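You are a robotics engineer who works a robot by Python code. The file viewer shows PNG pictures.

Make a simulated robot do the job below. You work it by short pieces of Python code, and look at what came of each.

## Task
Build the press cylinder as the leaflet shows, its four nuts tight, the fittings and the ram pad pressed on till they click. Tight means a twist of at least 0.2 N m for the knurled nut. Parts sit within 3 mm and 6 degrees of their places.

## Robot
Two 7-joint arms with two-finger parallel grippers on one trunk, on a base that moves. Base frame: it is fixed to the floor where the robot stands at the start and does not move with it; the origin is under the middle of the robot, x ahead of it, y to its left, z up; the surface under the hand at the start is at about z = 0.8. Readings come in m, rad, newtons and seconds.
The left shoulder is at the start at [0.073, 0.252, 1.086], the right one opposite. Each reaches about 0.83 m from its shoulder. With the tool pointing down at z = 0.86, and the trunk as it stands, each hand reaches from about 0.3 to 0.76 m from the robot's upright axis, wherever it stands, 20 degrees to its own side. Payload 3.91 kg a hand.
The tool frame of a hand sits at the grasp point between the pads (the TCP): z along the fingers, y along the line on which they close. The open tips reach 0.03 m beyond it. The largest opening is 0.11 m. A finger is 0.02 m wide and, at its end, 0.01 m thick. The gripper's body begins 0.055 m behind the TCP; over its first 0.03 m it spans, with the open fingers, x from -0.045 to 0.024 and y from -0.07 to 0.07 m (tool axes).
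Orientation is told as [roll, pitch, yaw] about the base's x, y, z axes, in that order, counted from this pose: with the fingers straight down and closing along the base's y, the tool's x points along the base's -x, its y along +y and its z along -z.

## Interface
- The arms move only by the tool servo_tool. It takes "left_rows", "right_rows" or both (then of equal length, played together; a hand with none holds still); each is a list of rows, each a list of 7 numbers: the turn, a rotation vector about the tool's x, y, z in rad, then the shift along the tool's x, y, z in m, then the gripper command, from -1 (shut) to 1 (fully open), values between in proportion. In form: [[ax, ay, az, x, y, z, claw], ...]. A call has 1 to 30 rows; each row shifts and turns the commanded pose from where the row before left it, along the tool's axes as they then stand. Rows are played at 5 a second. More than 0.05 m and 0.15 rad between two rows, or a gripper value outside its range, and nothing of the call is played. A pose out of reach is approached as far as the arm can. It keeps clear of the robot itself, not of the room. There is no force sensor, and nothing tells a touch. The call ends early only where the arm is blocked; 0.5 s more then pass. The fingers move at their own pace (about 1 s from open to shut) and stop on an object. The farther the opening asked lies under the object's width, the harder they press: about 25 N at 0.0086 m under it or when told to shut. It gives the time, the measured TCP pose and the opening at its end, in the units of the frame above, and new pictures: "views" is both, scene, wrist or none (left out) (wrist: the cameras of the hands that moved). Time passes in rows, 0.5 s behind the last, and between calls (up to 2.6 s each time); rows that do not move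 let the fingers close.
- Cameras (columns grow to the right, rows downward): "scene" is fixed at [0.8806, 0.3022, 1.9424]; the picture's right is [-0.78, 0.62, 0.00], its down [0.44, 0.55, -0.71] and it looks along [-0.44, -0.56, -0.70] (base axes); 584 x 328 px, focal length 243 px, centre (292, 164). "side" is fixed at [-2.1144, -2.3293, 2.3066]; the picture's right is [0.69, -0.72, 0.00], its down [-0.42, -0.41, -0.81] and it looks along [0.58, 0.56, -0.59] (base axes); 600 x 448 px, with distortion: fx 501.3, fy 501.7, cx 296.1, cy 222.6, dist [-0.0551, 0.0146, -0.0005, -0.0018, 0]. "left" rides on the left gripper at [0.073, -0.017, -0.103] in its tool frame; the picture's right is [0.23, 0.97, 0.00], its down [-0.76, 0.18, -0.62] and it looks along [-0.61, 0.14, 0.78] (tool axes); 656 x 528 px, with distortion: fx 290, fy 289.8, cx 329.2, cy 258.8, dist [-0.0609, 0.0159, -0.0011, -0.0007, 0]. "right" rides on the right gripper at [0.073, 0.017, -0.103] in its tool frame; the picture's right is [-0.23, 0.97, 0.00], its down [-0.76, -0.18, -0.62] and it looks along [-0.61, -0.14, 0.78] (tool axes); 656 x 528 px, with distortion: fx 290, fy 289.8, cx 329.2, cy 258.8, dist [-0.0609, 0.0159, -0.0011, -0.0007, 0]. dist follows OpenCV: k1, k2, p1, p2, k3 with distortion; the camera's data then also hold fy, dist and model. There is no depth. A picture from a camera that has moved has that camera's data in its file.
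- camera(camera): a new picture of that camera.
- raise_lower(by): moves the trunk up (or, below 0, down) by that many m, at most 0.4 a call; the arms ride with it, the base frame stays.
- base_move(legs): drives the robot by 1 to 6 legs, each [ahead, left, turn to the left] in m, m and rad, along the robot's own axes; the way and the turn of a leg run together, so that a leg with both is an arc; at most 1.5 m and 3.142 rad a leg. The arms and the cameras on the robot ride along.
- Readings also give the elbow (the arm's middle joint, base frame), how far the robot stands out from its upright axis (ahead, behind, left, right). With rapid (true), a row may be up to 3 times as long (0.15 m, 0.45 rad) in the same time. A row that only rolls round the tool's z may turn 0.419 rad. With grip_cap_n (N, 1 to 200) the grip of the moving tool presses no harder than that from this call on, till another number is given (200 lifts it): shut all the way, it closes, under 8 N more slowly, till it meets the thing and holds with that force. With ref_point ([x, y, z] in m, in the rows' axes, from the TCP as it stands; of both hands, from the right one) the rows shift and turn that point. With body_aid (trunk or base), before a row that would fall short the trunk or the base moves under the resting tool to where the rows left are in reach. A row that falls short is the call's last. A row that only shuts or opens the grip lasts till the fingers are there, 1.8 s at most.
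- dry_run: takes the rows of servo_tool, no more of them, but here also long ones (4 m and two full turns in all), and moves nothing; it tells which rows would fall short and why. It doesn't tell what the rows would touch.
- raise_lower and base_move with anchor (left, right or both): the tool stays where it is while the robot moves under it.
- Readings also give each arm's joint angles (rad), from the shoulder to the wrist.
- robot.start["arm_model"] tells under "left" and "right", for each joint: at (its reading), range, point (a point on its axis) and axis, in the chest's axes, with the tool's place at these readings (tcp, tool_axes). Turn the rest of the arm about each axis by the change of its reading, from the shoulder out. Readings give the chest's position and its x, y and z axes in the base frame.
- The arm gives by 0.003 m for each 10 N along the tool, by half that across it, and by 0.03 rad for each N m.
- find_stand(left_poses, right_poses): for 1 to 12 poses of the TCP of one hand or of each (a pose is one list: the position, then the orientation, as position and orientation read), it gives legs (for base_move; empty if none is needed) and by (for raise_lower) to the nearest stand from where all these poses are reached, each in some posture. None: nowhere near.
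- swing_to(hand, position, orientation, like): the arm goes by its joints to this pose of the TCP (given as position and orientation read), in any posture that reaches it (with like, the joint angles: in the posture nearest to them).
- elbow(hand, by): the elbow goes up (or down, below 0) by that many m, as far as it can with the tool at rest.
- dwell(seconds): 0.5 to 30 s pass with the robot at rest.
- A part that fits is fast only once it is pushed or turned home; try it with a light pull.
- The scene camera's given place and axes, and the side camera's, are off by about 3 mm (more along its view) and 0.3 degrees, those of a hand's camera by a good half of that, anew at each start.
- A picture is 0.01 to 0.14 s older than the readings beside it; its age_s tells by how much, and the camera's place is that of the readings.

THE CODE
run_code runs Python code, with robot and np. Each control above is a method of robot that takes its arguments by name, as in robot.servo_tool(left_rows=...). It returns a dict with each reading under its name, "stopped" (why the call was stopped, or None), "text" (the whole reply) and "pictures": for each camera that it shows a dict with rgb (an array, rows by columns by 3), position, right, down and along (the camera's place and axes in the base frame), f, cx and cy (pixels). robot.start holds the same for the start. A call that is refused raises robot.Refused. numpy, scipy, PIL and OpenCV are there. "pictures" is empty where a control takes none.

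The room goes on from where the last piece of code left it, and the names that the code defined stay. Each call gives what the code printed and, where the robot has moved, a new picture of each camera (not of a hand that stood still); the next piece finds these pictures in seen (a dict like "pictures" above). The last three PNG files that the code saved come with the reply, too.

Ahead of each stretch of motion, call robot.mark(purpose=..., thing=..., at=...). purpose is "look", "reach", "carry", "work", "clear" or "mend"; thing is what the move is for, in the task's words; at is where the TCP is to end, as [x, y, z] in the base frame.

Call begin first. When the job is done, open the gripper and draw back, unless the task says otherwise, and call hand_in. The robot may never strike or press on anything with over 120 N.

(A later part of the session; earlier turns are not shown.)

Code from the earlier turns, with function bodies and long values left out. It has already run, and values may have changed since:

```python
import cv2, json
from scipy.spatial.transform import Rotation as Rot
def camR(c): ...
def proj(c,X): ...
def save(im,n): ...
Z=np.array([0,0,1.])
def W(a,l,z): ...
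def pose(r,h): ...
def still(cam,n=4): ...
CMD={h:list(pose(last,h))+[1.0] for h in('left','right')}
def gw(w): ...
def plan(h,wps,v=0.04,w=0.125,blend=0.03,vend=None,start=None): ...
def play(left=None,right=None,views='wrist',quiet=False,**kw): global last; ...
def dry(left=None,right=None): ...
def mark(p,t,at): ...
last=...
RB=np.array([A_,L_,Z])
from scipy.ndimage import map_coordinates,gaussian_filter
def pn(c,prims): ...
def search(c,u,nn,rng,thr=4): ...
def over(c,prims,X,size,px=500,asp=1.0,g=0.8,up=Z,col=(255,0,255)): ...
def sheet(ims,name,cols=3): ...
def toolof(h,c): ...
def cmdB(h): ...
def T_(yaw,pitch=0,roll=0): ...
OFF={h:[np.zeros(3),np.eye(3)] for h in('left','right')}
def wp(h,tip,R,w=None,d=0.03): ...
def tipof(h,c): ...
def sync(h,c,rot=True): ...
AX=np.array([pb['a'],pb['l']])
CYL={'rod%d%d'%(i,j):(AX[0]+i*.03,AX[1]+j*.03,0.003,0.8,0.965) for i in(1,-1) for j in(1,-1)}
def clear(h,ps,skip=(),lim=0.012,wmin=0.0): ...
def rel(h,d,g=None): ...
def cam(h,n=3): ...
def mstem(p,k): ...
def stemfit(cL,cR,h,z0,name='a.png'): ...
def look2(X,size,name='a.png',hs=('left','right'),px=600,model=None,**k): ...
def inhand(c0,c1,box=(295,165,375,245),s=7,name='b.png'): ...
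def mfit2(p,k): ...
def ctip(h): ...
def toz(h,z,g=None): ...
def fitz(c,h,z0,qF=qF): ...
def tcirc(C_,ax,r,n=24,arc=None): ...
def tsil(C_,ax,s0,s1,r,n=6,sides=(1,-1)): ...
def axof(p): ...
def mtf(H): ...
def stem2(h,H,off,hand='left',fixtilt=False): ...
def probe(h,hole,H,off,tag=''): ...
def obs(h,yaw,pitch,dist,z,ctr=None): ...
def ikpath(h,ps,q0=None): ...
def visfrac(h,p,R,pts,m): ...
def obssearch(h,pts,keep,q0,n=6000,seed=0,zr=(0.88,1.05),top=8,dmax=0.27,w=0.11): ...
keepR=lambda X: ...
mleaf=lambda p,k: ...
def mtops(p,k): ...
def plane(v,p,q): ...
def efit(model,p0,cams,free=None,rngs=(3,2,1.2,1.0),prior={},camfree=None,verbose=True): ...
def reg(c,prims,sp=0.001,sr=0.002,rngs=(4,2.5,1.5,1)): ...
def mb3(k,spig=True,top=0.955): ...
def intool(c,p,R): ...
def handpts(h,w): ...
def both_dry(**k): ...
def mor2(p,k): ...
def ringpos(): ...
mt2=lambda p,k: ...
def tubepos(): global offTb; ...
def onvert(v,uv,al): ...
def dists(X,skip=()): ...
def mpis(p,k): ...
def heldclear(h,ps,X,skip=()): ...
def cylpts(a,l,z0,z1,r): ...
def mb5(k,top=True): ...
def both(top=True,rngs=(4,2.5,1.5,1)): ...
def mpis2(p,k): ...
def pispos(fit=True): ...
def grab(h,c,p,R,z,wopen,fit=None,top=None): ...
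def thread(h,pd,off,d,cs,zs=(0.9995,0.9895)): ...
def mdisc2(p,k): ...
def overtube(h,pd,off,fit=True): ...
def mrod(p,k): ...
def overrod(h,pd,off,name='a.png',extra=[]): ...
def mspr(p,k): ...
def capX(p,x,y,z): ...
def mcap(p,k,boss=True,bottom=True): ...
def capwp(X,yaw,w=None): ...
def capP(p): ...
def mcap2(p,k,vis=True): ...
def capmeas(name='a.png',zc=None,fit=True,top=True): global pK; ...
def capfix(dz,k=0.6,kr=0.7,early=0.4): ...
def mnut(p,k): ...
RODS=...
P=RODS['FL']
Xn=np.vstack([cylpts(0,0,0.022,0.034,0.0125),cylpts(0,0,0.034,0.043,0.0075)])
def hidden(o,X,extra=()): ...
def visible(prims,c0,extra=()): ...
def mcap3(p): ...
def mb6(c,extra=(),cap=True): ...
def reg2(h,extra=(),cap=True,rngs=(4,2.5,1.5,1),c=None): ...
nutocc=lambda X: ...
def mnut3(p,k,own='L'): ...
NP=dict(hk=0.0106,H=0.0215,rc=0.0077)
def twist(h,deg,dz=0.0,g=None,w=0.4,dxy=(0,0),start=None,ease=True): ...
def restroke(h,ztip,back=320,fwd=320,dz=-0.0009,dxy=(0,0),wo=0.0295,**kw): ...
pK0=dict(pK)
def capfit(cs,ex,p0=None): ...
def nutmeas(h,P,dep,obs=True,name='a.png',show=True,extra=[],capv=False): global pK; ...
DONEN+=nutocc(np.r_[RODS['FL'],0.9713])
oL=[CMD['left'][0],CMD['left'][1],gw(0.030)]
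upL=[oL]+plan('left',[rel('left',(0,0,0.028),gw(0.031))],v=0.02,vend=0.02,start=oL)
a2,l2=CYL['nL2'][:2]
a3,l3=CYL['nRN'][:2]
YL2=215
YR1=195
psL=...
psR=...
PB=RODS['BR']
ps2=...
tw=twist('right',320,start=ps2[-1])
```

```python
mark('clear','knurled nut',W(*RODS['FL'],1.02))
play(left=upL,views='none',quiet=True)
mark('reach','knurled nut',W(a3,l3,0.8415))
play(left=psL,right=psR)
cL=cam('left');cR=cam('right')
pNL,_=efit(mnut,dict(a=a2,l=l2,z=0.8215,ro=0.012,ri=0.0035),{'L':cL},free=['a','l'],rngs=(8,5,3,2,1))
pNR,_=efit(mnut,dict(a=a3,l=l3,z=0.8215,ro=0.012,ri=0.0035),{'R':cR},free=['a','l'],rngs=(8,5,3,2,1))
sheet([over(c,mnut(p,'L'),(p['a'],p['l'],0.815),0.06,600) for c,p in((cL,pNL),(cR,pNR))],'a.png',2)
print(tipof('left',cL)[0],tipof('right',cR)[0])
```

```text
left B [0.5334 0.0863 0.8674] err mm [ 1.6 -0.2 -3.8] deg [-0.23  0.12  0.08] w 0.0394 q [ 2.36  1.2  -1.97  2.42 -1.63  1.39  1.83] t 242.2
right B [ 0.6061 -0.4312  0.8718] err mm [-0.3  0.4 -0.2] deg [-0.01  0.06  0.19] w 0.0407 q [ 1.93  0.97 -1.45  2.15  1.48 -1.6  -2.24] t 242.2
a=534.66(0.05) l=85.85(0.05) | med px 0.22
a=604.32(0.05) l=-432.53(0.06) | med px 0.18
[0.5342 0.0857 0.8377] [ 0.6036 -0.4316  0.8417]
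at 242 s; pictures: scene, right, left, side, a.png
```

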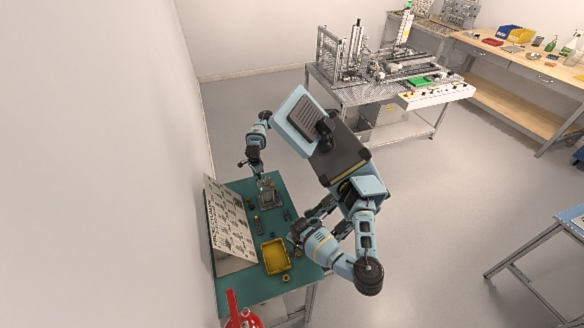

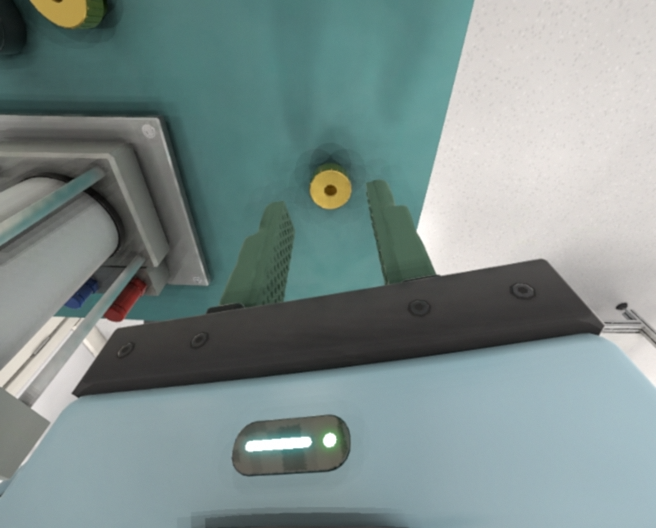

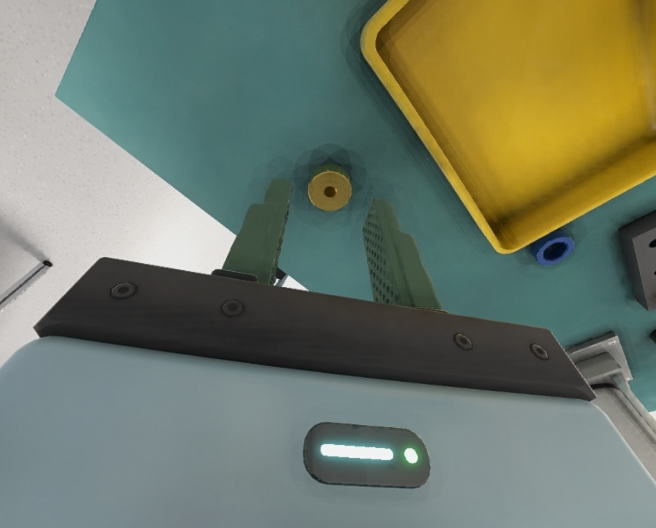

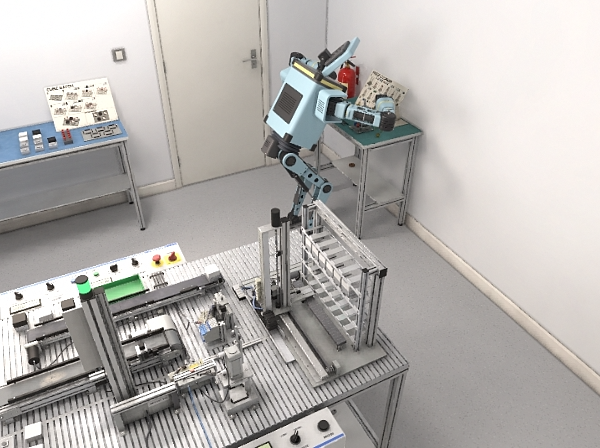

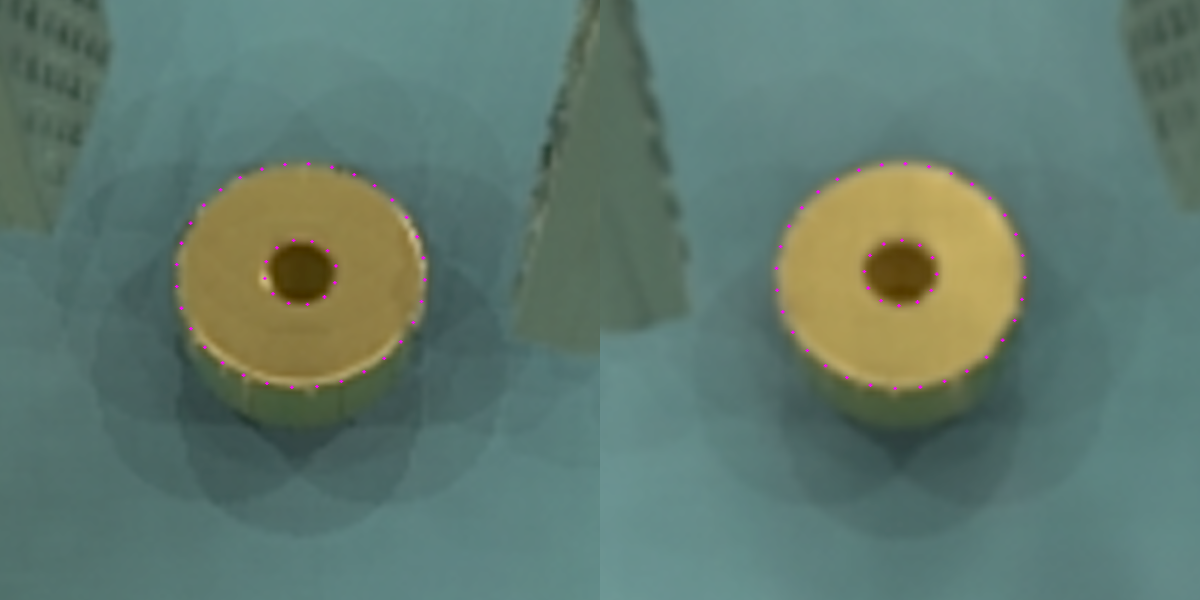

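```python
def sync2(h,c,k=0.5):
    p,R=toolof(h,c);pc,Rc=cmdB(h);pr=RB@pose(last,h)[0]
    OFF[h]=[k*(pc-pr)+(pr-p),np.eye(3)];print(h,'OFF',np.round(OFF[h][0]*1e3,2),'rot deg',np.round(np.degrees(Rot.from_matrix(Rc@R.T).as_rotvec()),2))
def grabrows(h,c,p,R,z,wopen,skip=(),k=0.5):
    sync2(h,c,k)
    ps=plan(h,[wp(h,(p['a'],p['l'],z+0.014),R),wp(h,(p['a'],p['l'],z),R,wopen)],v=0.015,vend=0.003,blend=0.008)
    clear(h,ps,skip=skip);return ps
def intool(h,fit,p,free=('a','l')):
    c=cam(h);t,Rt=tipof(h,c)
    q,_=efit(fit,p,{h[0].upper():c},free=list(free),rngs=(4,3,2,1),verbose=False);o=Rt.T@(np.array([q[k] for k in 'alz'])-t)
    print(h,'tip',np.round(t*1e3,1),'in tool',np.round(o*1e3,2),'tilt',np.round(np.degrees(Rt[:2,2]),2));return c,q,o
gl=grabrows('left',cL,pNL,T_(YL2),0.8122,0.034,('nL2',));gr=grabrows('right',cR,pNR,T_(YR1),0.8122,0.034,('nRN',))
n=max(len(gl),len(gr));gl+=[gl[-1]]*(n-len(gl));gr+=[gr[-1]]*(n-len(gr))
play(left=gl+[[gl[-1][0],gl[-1][1],-1.0]],right=gr+[[gr[-1][0],gr[-1][1],-1.0]])
cL,qL,oNL=intool('left',mnut,pNL);cR,qR,oNR=intool('right',mnut,pNR)
sheet([over(c,mnut(p,'L'),(p['a'],p['l'],0.815),0.06,600) for c,p in((cL,qL),(cR,qR))],'a.png',2)
del CYL['nL2'],CYL['nRN']
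YB=238
wps=[rel('right',(0,0,0.03)),wp('right',(a3+0.003,l3+0.005,0.92),T_(212)),wp('right',(0.615,-0.365,0.998),T_(230)),wp('right',(*PB,0.995),T_(YB)),wp('right',(*PB,0.9805),T_(YB))]
ps=plan('right',wps,v=0.04,vend=0.004,blend=0.025)
heldclear('right',ps,Xn);both_dry(right=ps,wmin={'right':0.024});print(ikpath('right',ps))
dn=plan('right',[wp('right',(*PB,0.965),T_(YB))],start=ps[-1]);tw=twist('right',320,start=dn[-1]);dry(right=ps[::3]+dn[-1:]+tw);print(ikpath('right',ps+dn+tw))
```

```text
left OFF [-1.67  0.58  1.63] rot deg [ 0.28 -0.23 -0.25]
near: {}
right OFF [2.68 0.24 0.25] rot deg [-0.1  -0.04 -0.03]
near: {}
left B [0.5338 0.0852 0.84  ] err mm [ 0.8 -1.2 -3.8] deg [-0.36 -0.18  0.02] w 0.0231 q [ 2.28  1.18 -2.    2.41 -1.72  1.34  1.84] t 244.0
right B [ 0.6075 -0.4329  0.8424] err mm [ 0.5 -0.7 -0. ] deg [-0.04  0.17  0.19] w 0.0227 q [ 1.87  0.97 -1.48  2.13  1.41 -1.56 -2.25] t 244.0
left tip [532.4  84.5 809.6] in tool [  1.45   0.06 -11.9 ] tilt [ 0.   -0.31]
right tip [ 606.3 -433.4  812.6] in tool [-1.08 -0.06 -8.88] tilt [-0.17  0.01]
held near: {'rod1-1': 5.1}
near: {'fing-pisIn': 11.3, 'fing-pisTop': 9.3}
dry 12 every row is in reach
(array([ 2.18,  0.56, -1.31,  1.94,  1.75, -1.82, -2.74]), np.float64(0.0001))
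dry 20 every row is in reach
(array([ 2.47,  0.58, -1.7 ,  1.96,  1.88, -1.53,  2.78]), np.float64(0.0001))
at 244 s; pictures: scene, right, left, side, a.png
```

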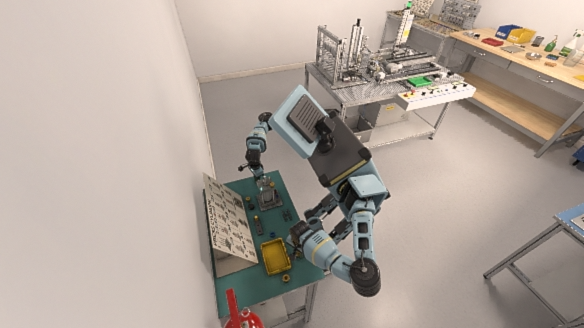

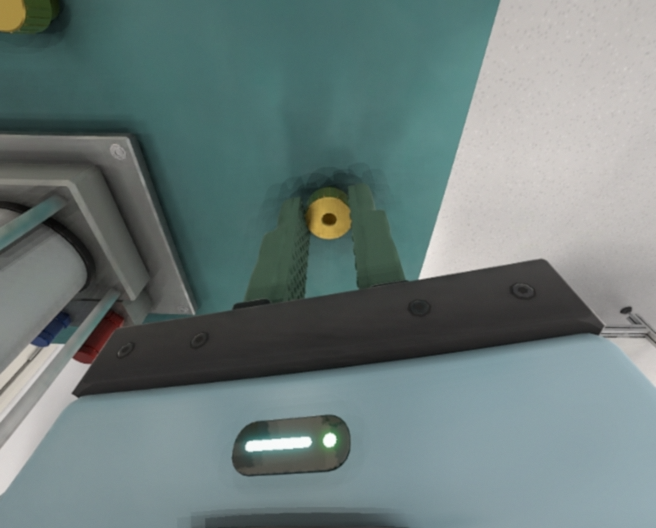

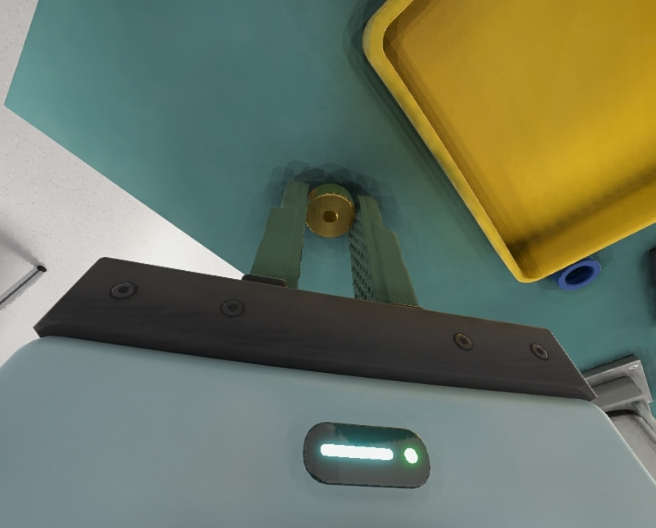

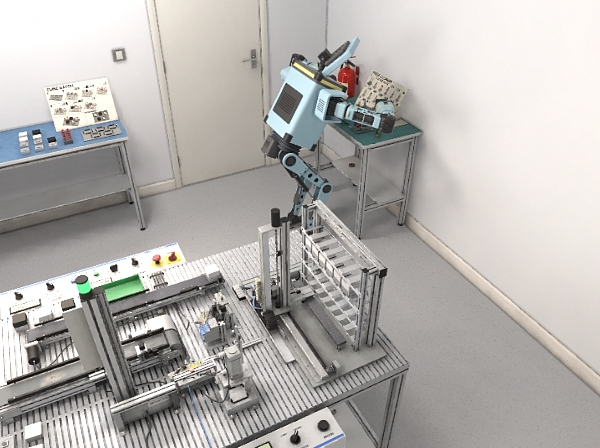

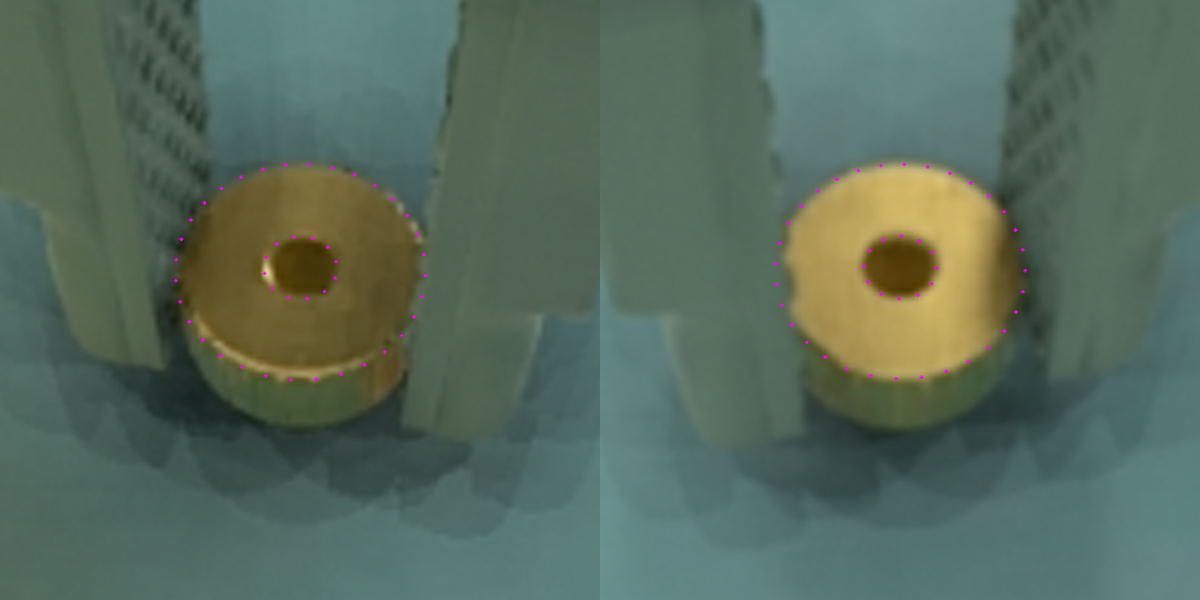

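```python
def twist(h,deg,dz=0.0,g=None,w=0.4,dxy=(0,0),start=None,ease=True,ctr=(0,0)):
    p,R,g0=start or CMD[h];T=np.radians(abs(deg));n=1;c=np.r_[ctr,0]
    while True:
        sp=np.minimum(w,np.minimum(0.2*(1+np.arange(n)),0.2*(1+np.arange(n))[::-1])) if ease else np.full(n,w)
        if sp.sum()>=T-1e-9:break
        n+=1
    u=np.cumsum(sp)/sp.sum();d=RB.T@np.array([dxy[0],dxy[1],dz]);out=[]
    for s in u:
        Q=R@Rot.from_rotvec([0,0,np.sign(deg)*T*s]).as_matrix();out.append([p+d*s+R@c-Q@c,Q,g0 if g is None else g])
    return out
mark('carry','knurled nut',W(*PB,0.966+0.03))
OFF['right']=[np.array([1.5,0.3,0.0])*1e-3,np.eye(3)]
sh=-(T_(YB)@np.r_[oNR[:2],0])
wps=[rel('right',(0,0,0.03)),wp('right',(a3+0.003,l3+0.005,0.92),T_(212)),wp('right',(0.615,-0.365,0.998),T_(230)),wp('right',np.r_[PB,0.995]+sh,T_(YB)),wp('right',np.r_[PB,0.9805]+sh,T_(YB))]
play(right=plan('right',wps,v=0.04,vend=0.004,blend=0.025))
def ownmeas(h,P,o,name='a.png',cap=True,freez=False,size=0.13,ctr=None):
    """own camera only; o = nut top centre from the fingertips, tool axes"""
    K=h[0].upper();g=np.r_[P,ctip(h)[2]-o[2]];ex=nutocc(g)+DONEN
    c=reg2(h,ex,cap=cap);t,Rt=tipof(h,c);g=t+Rt@o;m=lambda p,k:mnut3(p,k,K)
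    q,_=efit(m,dict(NP,a=g[0],l=g[1],z=g[2]),{K:c},free=['a','l']+['z']*freez,rngs=(3,2,1.5,1),verbose=False)
    X=np.array([q[k] for k in 'alz']);yaw=np.degrees(np.arctan2(-Rt[1,0],-Rt[0,0]));Rc=cmdB(h)[1];yc=np.degrees(np.arctan2(-Rc[1,0],-Rc[0,0]))
    # the same ray, cut where it passes nearest the rod's axis
    d=X-c['position'];s=((P-c['position'][:2])@d[:2])/(d[:2]@d[:2]);Xr=c['position']+s*d
    print('nut-rod',np.round((X[:2]-P)*1e3,2),'top %.2f, if on axis %.2f'%(X[2]*1e3,Xr[2]*1e3),'| tip-rod',np.round((t-np.r_[P,0])*1e3,2),'in tool',np.round(Rt.T@(X-t)*1e3,2),'give %.1f'%((t[2]-ctip(h)[2])*1e3),'yaw %.2f lag %.2f'%(yaw,(yaw-yc+180)%360-180),'tilt',np.round(np.degrees(Rt[:2,2]),2))
    im=over(c,m(q,K)+mb6(c,ex,cap),(AX[0],AX[1],0.952) if ctr is None else ctr,size,800)
    if name: sheet([im],name,1)
    return X,t,c,Xr
X,t,c,Xr=ownmeas('right',PB,oNR)
X,t,c,Xr=ownmeas('right',PB,oNR,freez=True)
```

```text
right B [ 0.6213 -0.3068  1.0114] err mm [ 1.1 -0.5  0.9] deg [-0.03 -0.05 -0.  ] w 0.0227 q [ 2.26  0.56 -1.38  1.94  1.78 -1.77 -2.75] t 246.8
reg [2.5 1.4 1.8] [ 1.1 -1.9  0.5] n 166 px 0.22
nut-rod [2.72 0.64] top 990.93, if on axis 986.93 | tip-rod [  3.25   1.44 982.05] in tool [-0.97 -0.02 -8.88] give 1.6 yaw -122.15 lag -0.15 tilt [-0.01 -0.05]
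reg [2.5 1.3 1.8] [ 1.2 -1.8  0.4] n 166 px 0.20
nut-rod [1.96 0.14] top 989.51, if on axis 987.00 | tip-rod [  3.27   1.43 982.06] in tool [-1.79 -0.43 -7.44] give 1.6 yaw -122.16 lag -0.16 tilt [-0.01 -0.05]
at 247 s; pictures: scene, right, side, a.png
```

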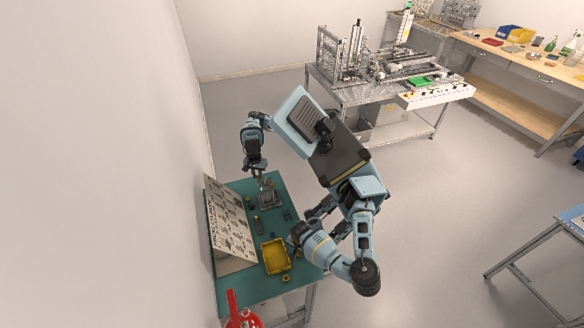

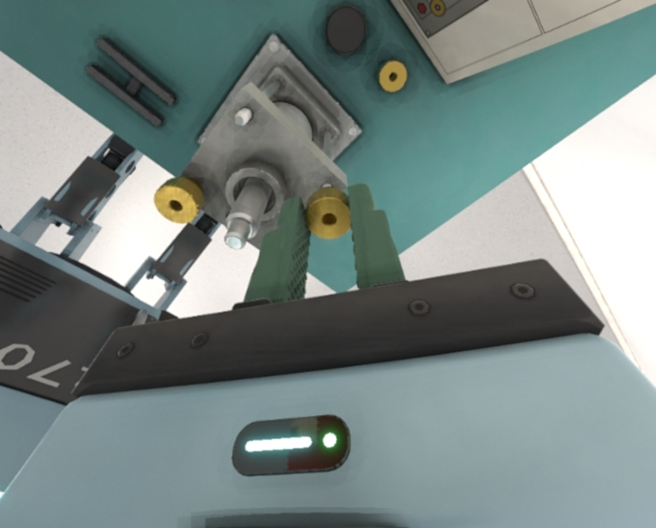

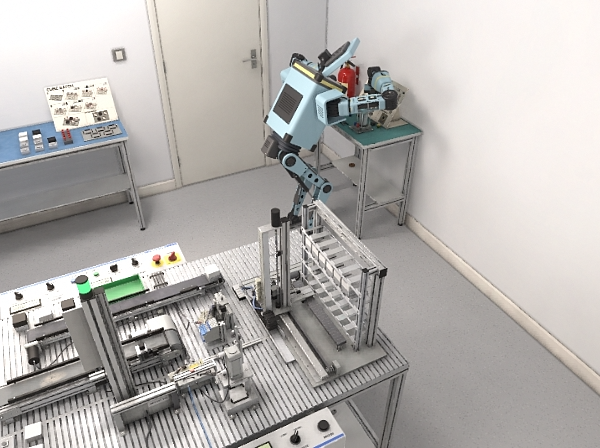

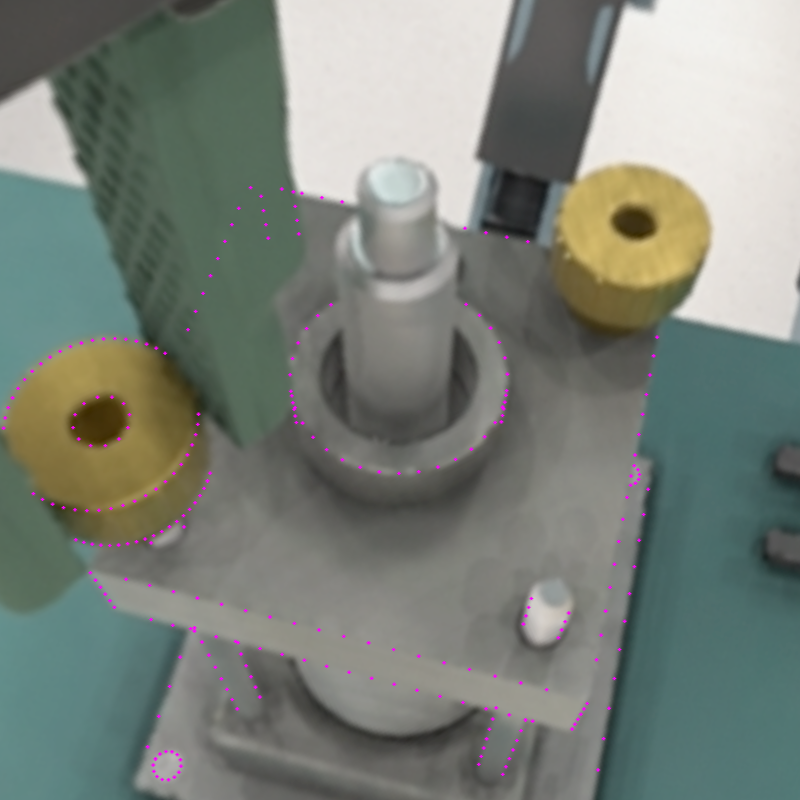

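```python
NP['H']=0.022
sync('right',c,rot=False)
play(right=plan('right',[rel('right',(-0.0021,-0.0005,-0.003))],v=0.003,vend=0.002))
X,t,c,Xr=ownmeas('right',PB,oNR)
```

```text
right tip [ 621.34 -306.05  982.06] off mm [-1.14 -0.24 -1.56] rot deg [ 0.05 -0.01  0.16]
right B [ 0.6172 -0.3075  1.0081] err mm [-0.9 -0.7  0.6] deg [-0.03 -0.05 -0.  ] w 0.0227 q [ 2.25  0.57 -1.38  1.96  1.78 -1.77 -2.74] t 247.7
reg [1.6 0.1 0.2] [ 0.7  1.2 -0. ] n 86 px 0.23
nut-rod [-0.33 -1.99] top 987.84, if on axis 990.57 | tip-rod [  0.28  -1.29 978.96] in tool [-0.93 -0.16 -8.88] give -0.1 yaw -122.12 lag -0.12 tilt [-0.09 -0.05]
at 248 s; pictures: scene, side, a.png
```

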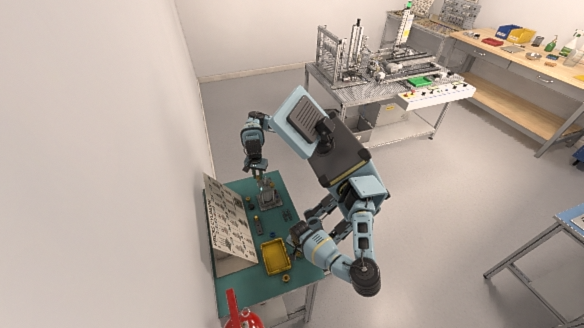

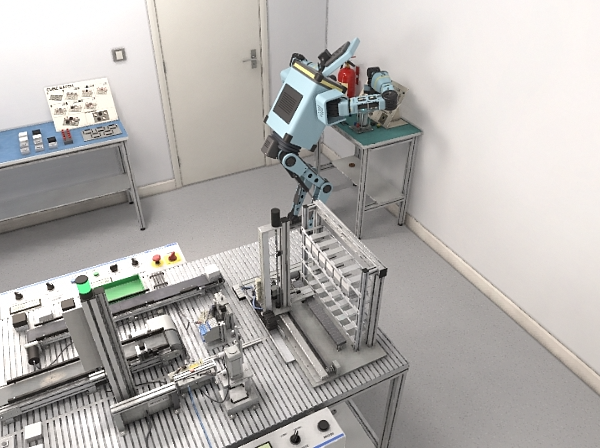

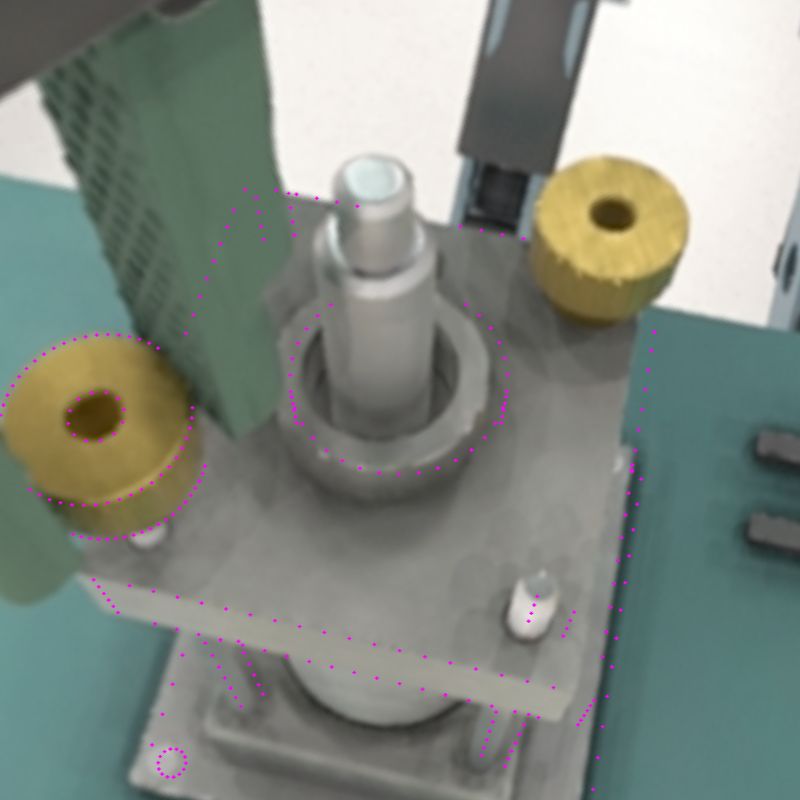

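```python
def score(c,prims):
    u,nn=pn(c,prims);e,w=search(c,u,nn,1.5);r=((u-e)*nn).sum(1);return float(np.nansum(w*np.exp(-0.5*(r/0.5)**2)))
def reg2(h,extra=(),cap=True,rngs=(2.5,1.5,1),c=None,more=[]):
    c=c or cam(h);prims=mb6(c,extra,cap)+more;cand=[]
    for x in np.arange(-0.005,0.0051,0.001):
        for y in np.arange(-0.005,0.0051,0.001):
            c2=dict(c,position=c['position']+x*np.array(c['right'])+y*np.array(c['down']));cand.append((score(c2,prims),c2))
    cand.sort(key=lambda s:-s[0]);res=[]
    for s,c2 in cand[:3]:
        _,C=efit(lambda p,k:prims,{}, {'c':c2},camfree=(0.001,0.002),rngs=rngs,verbose=False);res.append((score(C['c'],prims),C['c']))
    s,c2=max(res,key=lambda s:s[0])
    print('reg',np.round((c2['position']-c['position'])*1e3,1),np.round(Rot.from_matrix(camR(c2)@camR(c).T).as_rotvec()*1e3,1),'score',[round(x[0]) for x in res])
    return c2
X,t,c,Xr=ownmeas('right',PB,oNR)
```

```text
reg [1.5 3.1 0.2] [0.2 0.3 0.2] score [122, 122, 123]
nut-rod [-0.36  1.  ] top 987.81, if on axis 987.06 | tip-rod [  0.23   1.72 978.93] in tool [-0.93 -0.12 -8.88] give -0.1 yaw -122.11 lag -0.11 tilt [-0.04 -0.08]
at 248 s; pictures: a.png
```

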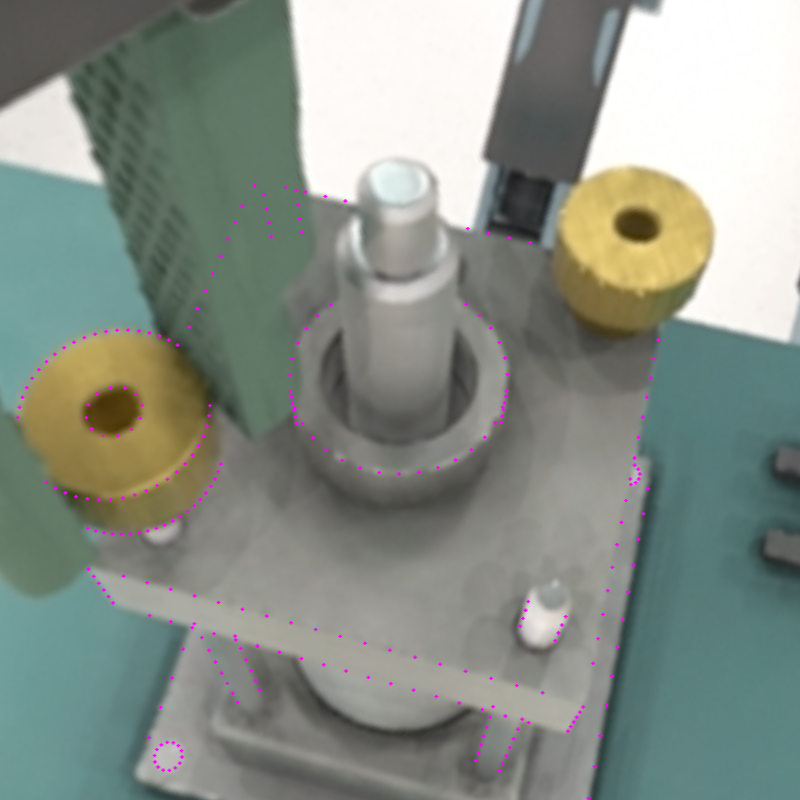

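```python
sync('right',c,rot=False)
play(right=plan('right',[rel('right',(0.0001,-0.0007,-0.0015)),rel('right',(0.0001,-0.0007,-0.0075))],v=0.003,vend=0.002,blend=0.0005))
X,t,c,Xr=ownmeas('right',PB,oNR)
```

```text
right tip [ 618.3  -305.76  978.93] off mm [-0.2  -1.03 -1.43] rot deg [ 0.08 -0.04  0.11]
right B [ 0.6171 -0.3075  0.9989] err mm [-1.1 -0.  -1.1] deg [ 0.09 -0.39 -0.06] w 0.0227 q [ 2.23  0.57 -1.39  1.97  1.76 -1.75 -2.74] t 248.8
reg [ 2.   2.4 -0.1] [0.6 1.2 0.7] score [115, 115, 71]
nut-rod [-0.2   0.62] top 978.93, if on axis 978.42 | tip-rod [  0.54   1.3  970.06] in tool [-0.94 -0.23 -8.88] give -1.4 yaw -122.17 lag -0.17 tilt [0.25 0.02]
at 249 s; pictures: scene, right, side, a.png
```

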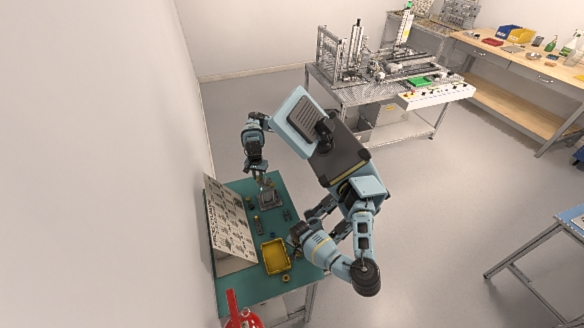

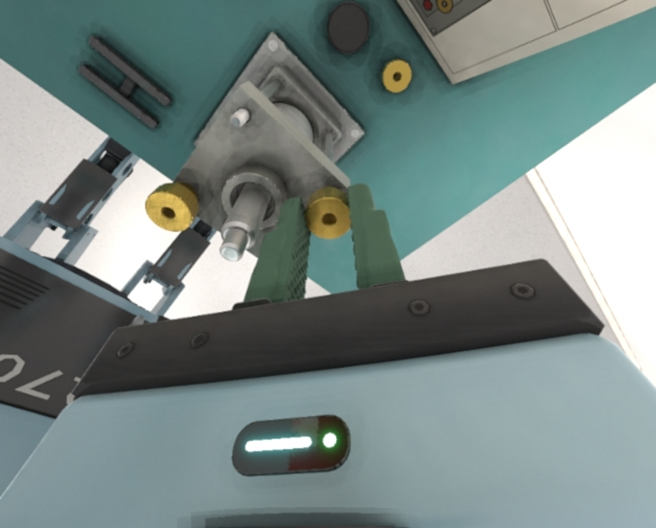

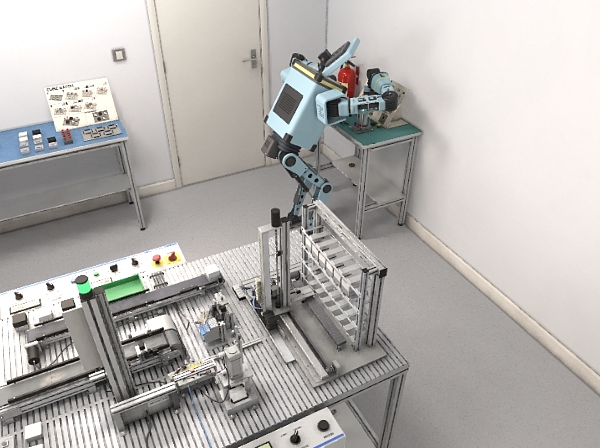

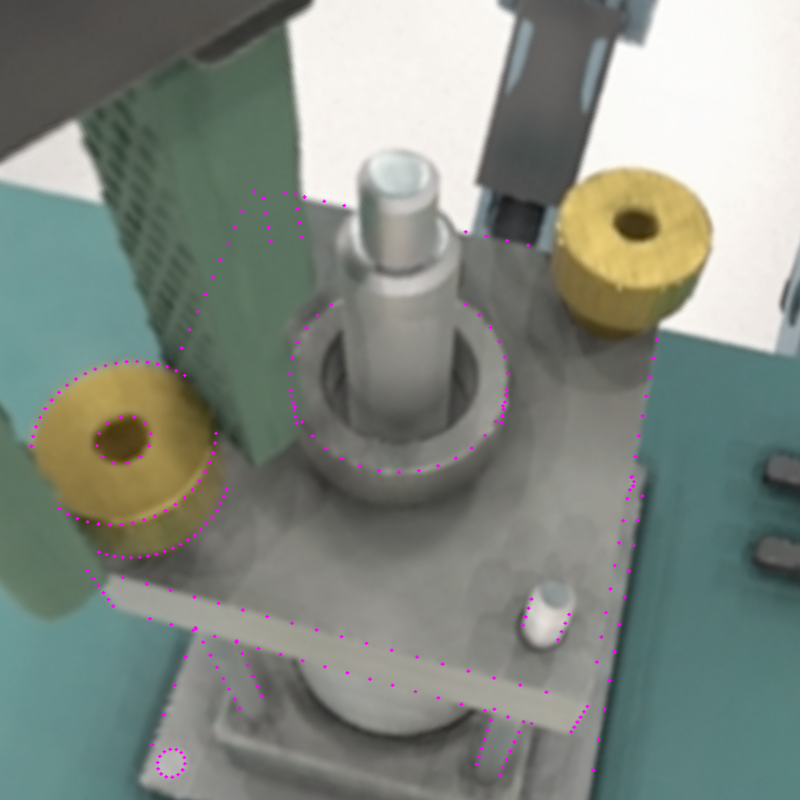

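```python
play(right=plan('right',[rel('right',(0,-0.0002,-0.0068))],v=0.003,vend=0.002))
X,t,c,Xr=ownmeas('right',PB,oNR,name=None)
mark('work','knurled nut',W(*PB,0.965+0.03))
ps=twist('right',320,-0.0009,w=0.36,ctr=(-0.00094,-0.0001))
clear('right',ps,skip=('capIn','rod1-1'),wmin=0.023)
play(right=ps)
X,t,c,Xr=ownmeas('right',PB,oNR)
```

```text
right B [ 0.6191 -0.308   0.9966] err mm [ 0.9 -0.3  3.4] deg [ 0.09 -0.39 -0.06] w 0.0227 q [ 2.23  0.57 -1.39  1.97  1.75 -1.75 -2.74] t 249.7
reg [2.2 1.6 0.1] [0.6 2.2 1. ] score [114, 114, 115]
nut-rod [0.59 0.92] top 976.28, if on axis 974.46 | tip-rod [  1.08   1.36 967.41] in tool [-0.6  -0.14 -8.87] give 2.8 yaw -122.23 lag -0.23 tilt [0.37 0.04]
near: {'fing-pisIn': 5.4, 'fing-bossIn': 3.2, 'fing-pisTop': 8.4}
right B [ 0.6182 -0.3072  0.9949] err mm [0.6 0.3 2.6] deg [ 0.09 -0.22  0.16] w 0.0227 q [ 2.61  0.56 -1.85  1.98  1.96 -1.41  2.75] t 253.5
reg [ 0.6  1.5 -0.3] [ 1.4  0.7 -0.2] score [124, 124, 124]
nut-rod [0.18 0.41] top 974.46, if on axis 973.75 | tip-rod [ -0.18   1.37 965.58] in tool [-1.02  0.27 -8.87] give 1.8 yaw -81.94 lag 0.06 tilt [0.32 0.  ]
at 253 s; pictures: scene, right, side, a.png
```

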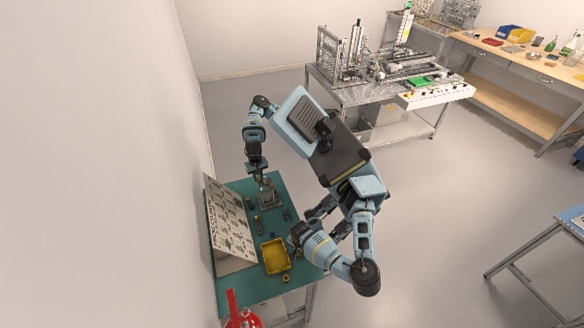

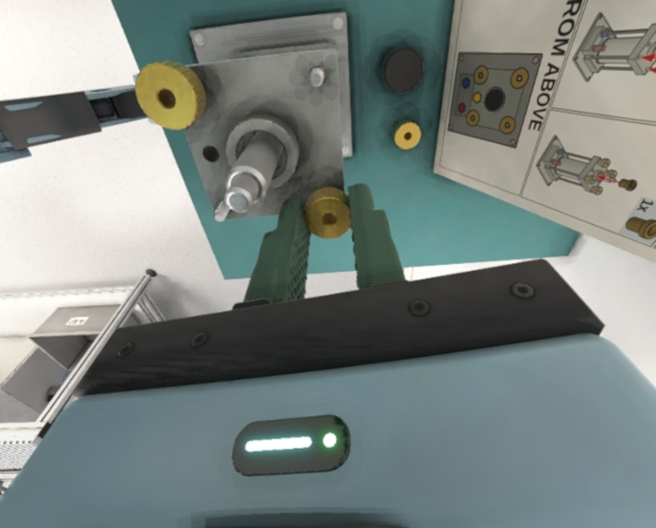

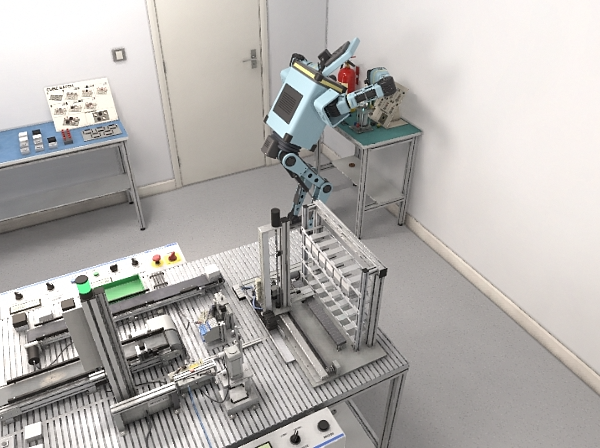

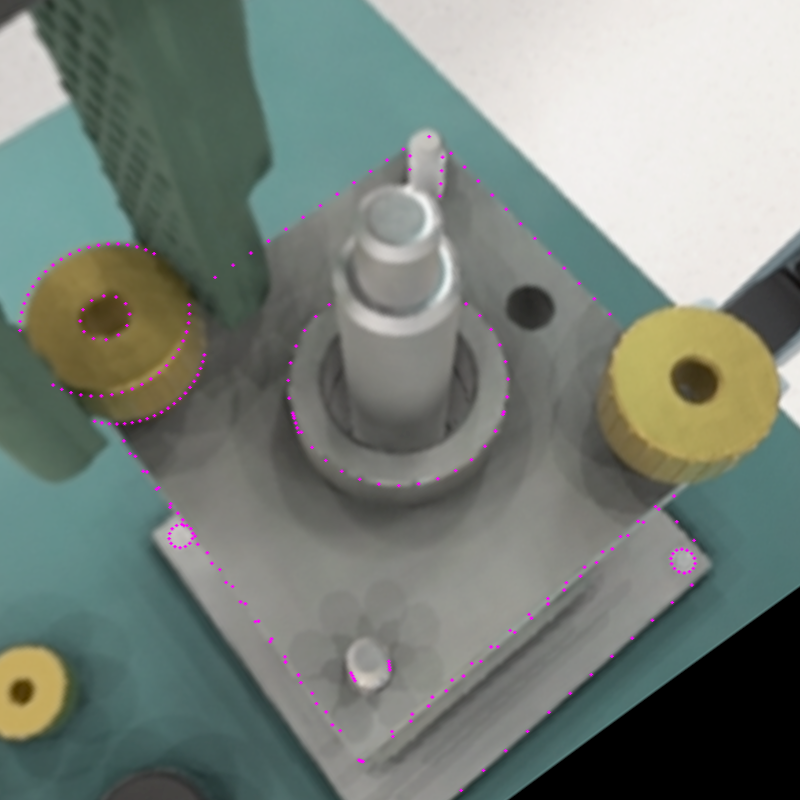

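```python
restroke('right',0.9652,dxy=(0.0001,-0.0010))
X,t,c,Xr=ownmeas('right',PB,np.array([0,0,-0.0085]),name=None)
if t[2]>0.9615 and np.hypot(*(t[:2]-PB))<0.0015:
    restroke('right',0.9652)
    X,t,c,Xr=ownmeas('right',PB,np.array([0,0,-0.0078]))
```

```text
regrip w 0.0233 q [ 2.22  0.58 -1.4   1.98  1.75 -1.75 -2.74] err [-0.9 -0.6 -1.3] [-0.6 -0.8 -1.3]
right B [ 0.6185 -0.3088  0.9912] err mm [ 0.8 -0.3 -1.7] deg [ 0.14 -0.15 -0.24] w 0.0233 q [ 2.6   0.56 -1.85  1.98  1.95 -1.41  2.75] t 261.4
reg [ 2.   2.3 -0.3] [-1. -1. -2.] score [120, 120, 70]
nut-rod [-0.24 -1.07] top 970.71, if on axis 972.57 | tip-rod [  0.2   -0.76 962.21] in tool [-0.24 -0.45 -8.5 ] give -2.1 yaw -82.37 lag -0.37 tilt [0.14 0.07]
regrip w 0.023 q [ 2.21  0.58 -1.4   1.98  1.74 -1.74 -2.74] err [-0.2 -1.  -0.6] [-0.1 -1.4 -0.5]
right B [ 0.6179 -0.3086  0.9917] err mm [ 0.2 -0.1 -1.2] deg [ 0.22 -0.32  0.1 ] w 0.0231 q [ 2.6   0.56 -1.85  1.98  1.95 -1.41  2.75] t 269.0
reg [ 0.5  1.7 -0.4] [ 0.5  1.3 -1.2] score [125, 125, 125]
nut-rod [-0.12 -0.8 ] top 970.47, if on axis 971.86 | tip-rod [  0.22  -0.22 962.67] in tool [-0.51 -0.38 -7.8 ] give -1.6 yaw -82.09 lag -0.09 tilt [0.23 0.18]
at 269 s; pictures: scene, right, side, a.png
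```

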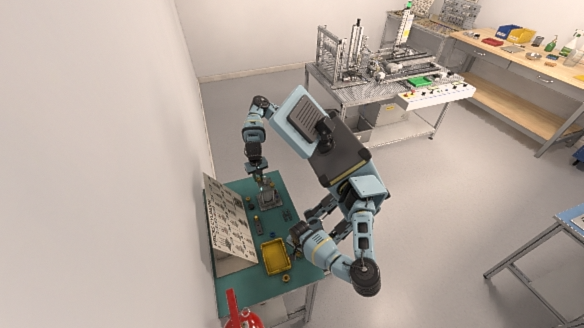

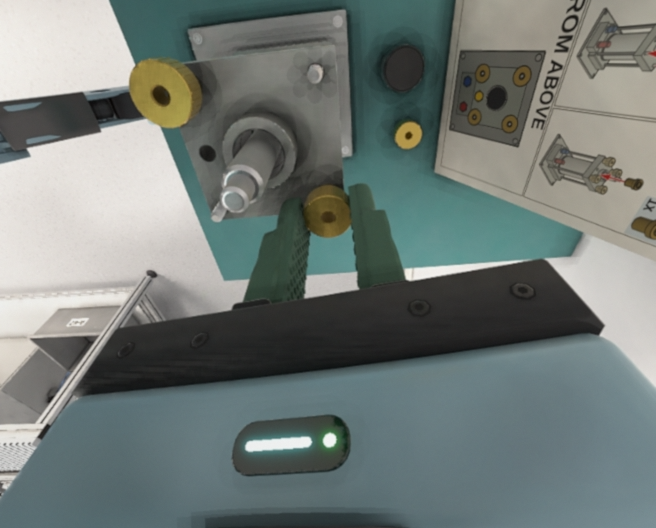

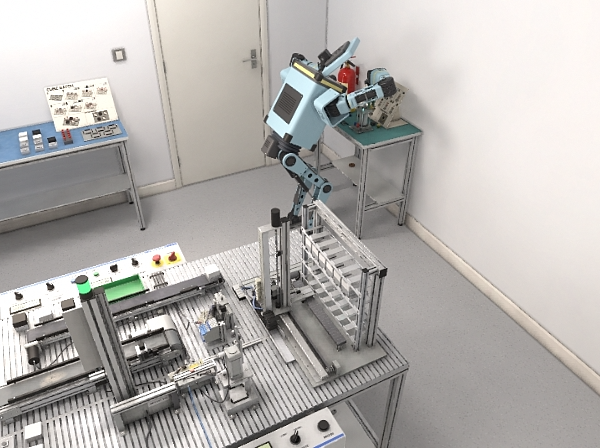

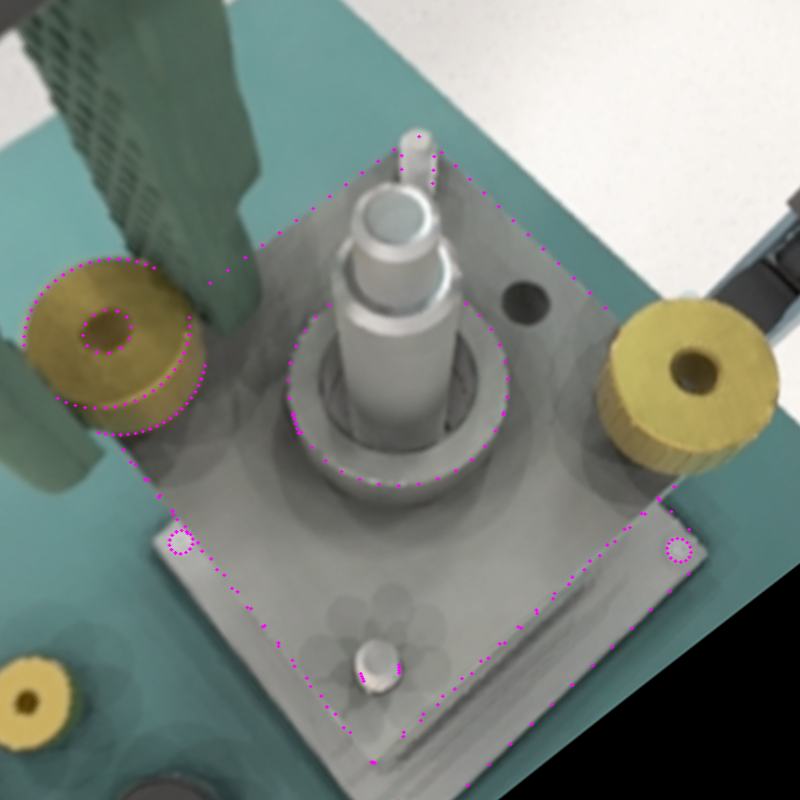

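```python
restroke('right',0.9650)
X,t,c,Xr=ownmeas('right',PB,np.array([0,0,-0.0075]),name=None)
def knurl(h,c,Xr,half=60):
    t,Rt=tipof(h,c);cc=still(h,10);F=cc['rgb'].astype(float).mean(2)
    ang=np.radians(np.arange(-half,half+0.1,0.5));ex_,ey_=Rt[:,0]*[1,1,0],Rt[:,1]*[1,1,0];zz=np.linspace(-0.012,0.002,57)
    Pn=Xr+0.0122*(np.cos(ang)[None,:,None]*ex_+np.sin(ang)[None,:,None]*ey_)+zz[:,None,None]*Z
    u=proj(c,Pn);im=map_coordinates(F,[u[...,1],u[...,0]],order=3)
    pr=im[(zz>-0.0095)&(zz<-0.002)].mean(0);pr=pr-gaussian_filter(pr,14);wn=np.hanning(len(pr))
    sp={n:(pr*wn*np.exp(-1j*n*ang)).sum()/wn.sum()*2 for n in range(16,49,2)}
    return im[::-1],pr,sp
im,pr,sp=knurl('right',c,Xr)
print({n:round(abs(v),2) for n,v in sp.items()})
d=im-gaussian_filter(im,(0,14));save(cv2.resize(np.clip(128+d*14,0,255).astype(np.uint8),None,fx=5,fy=5),'b.png')
sheet([over(c,[],Xr-[0,0,0.004],0.04,700),over(c,[],np.r_[RODS['FL'],0.966],0.04,700)],'a.png',2)
```

```text
regrip w 0.023 q [ 2.23  0.58 -1.4   1.98  1.76 -1.75 -2.74] err [ 0.3 -0.  -2.4] [-0.1 -1.2 -1.2]
right B [ 0.6183 -0.3095  0.9915] err mm [ 0.6 -1.  -1.2] deg [-0.04 -0.12  0.05] w 0.023 q [ 2.59  0.57 -1.84  1.98  1.95 -1.42  2.75] t 276.7
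reg [1.5 0.9 0.7] [ 1.6  0.8 -0.4] score [121, 120, 98]
nut-rod [-0.05 -1.03] top 969.13, if on axis 970.93 | tip-rod [  0.34  -1.43 961.63] in tool [ 0.46 -0.31 -7.5 ] give -2.5 yaw -82.15 lag -0.15 tilt [0.12 0.08]
{16: np.float64(0.43), 18: np.float64(0.53), 20: np.float64(0.37), 22: np.float64(0.74), 24: np.float64(0.7), 26: np.float64(0.37), 28: np.float64(0.6), 30: np.float64(0.52), 32: np.float64(0.21), 34: np.float64(0.24), 36: np.float64(0.23), 38: np.float64(0.19), 40: np.float64(0.19), 42: np.float64(0.21), 44: np.float64(0.25), 46: np.float64(0.3), 48: np.float64(0.25)}
at 277 s; pictures: scene, side, b.png, a.png
```

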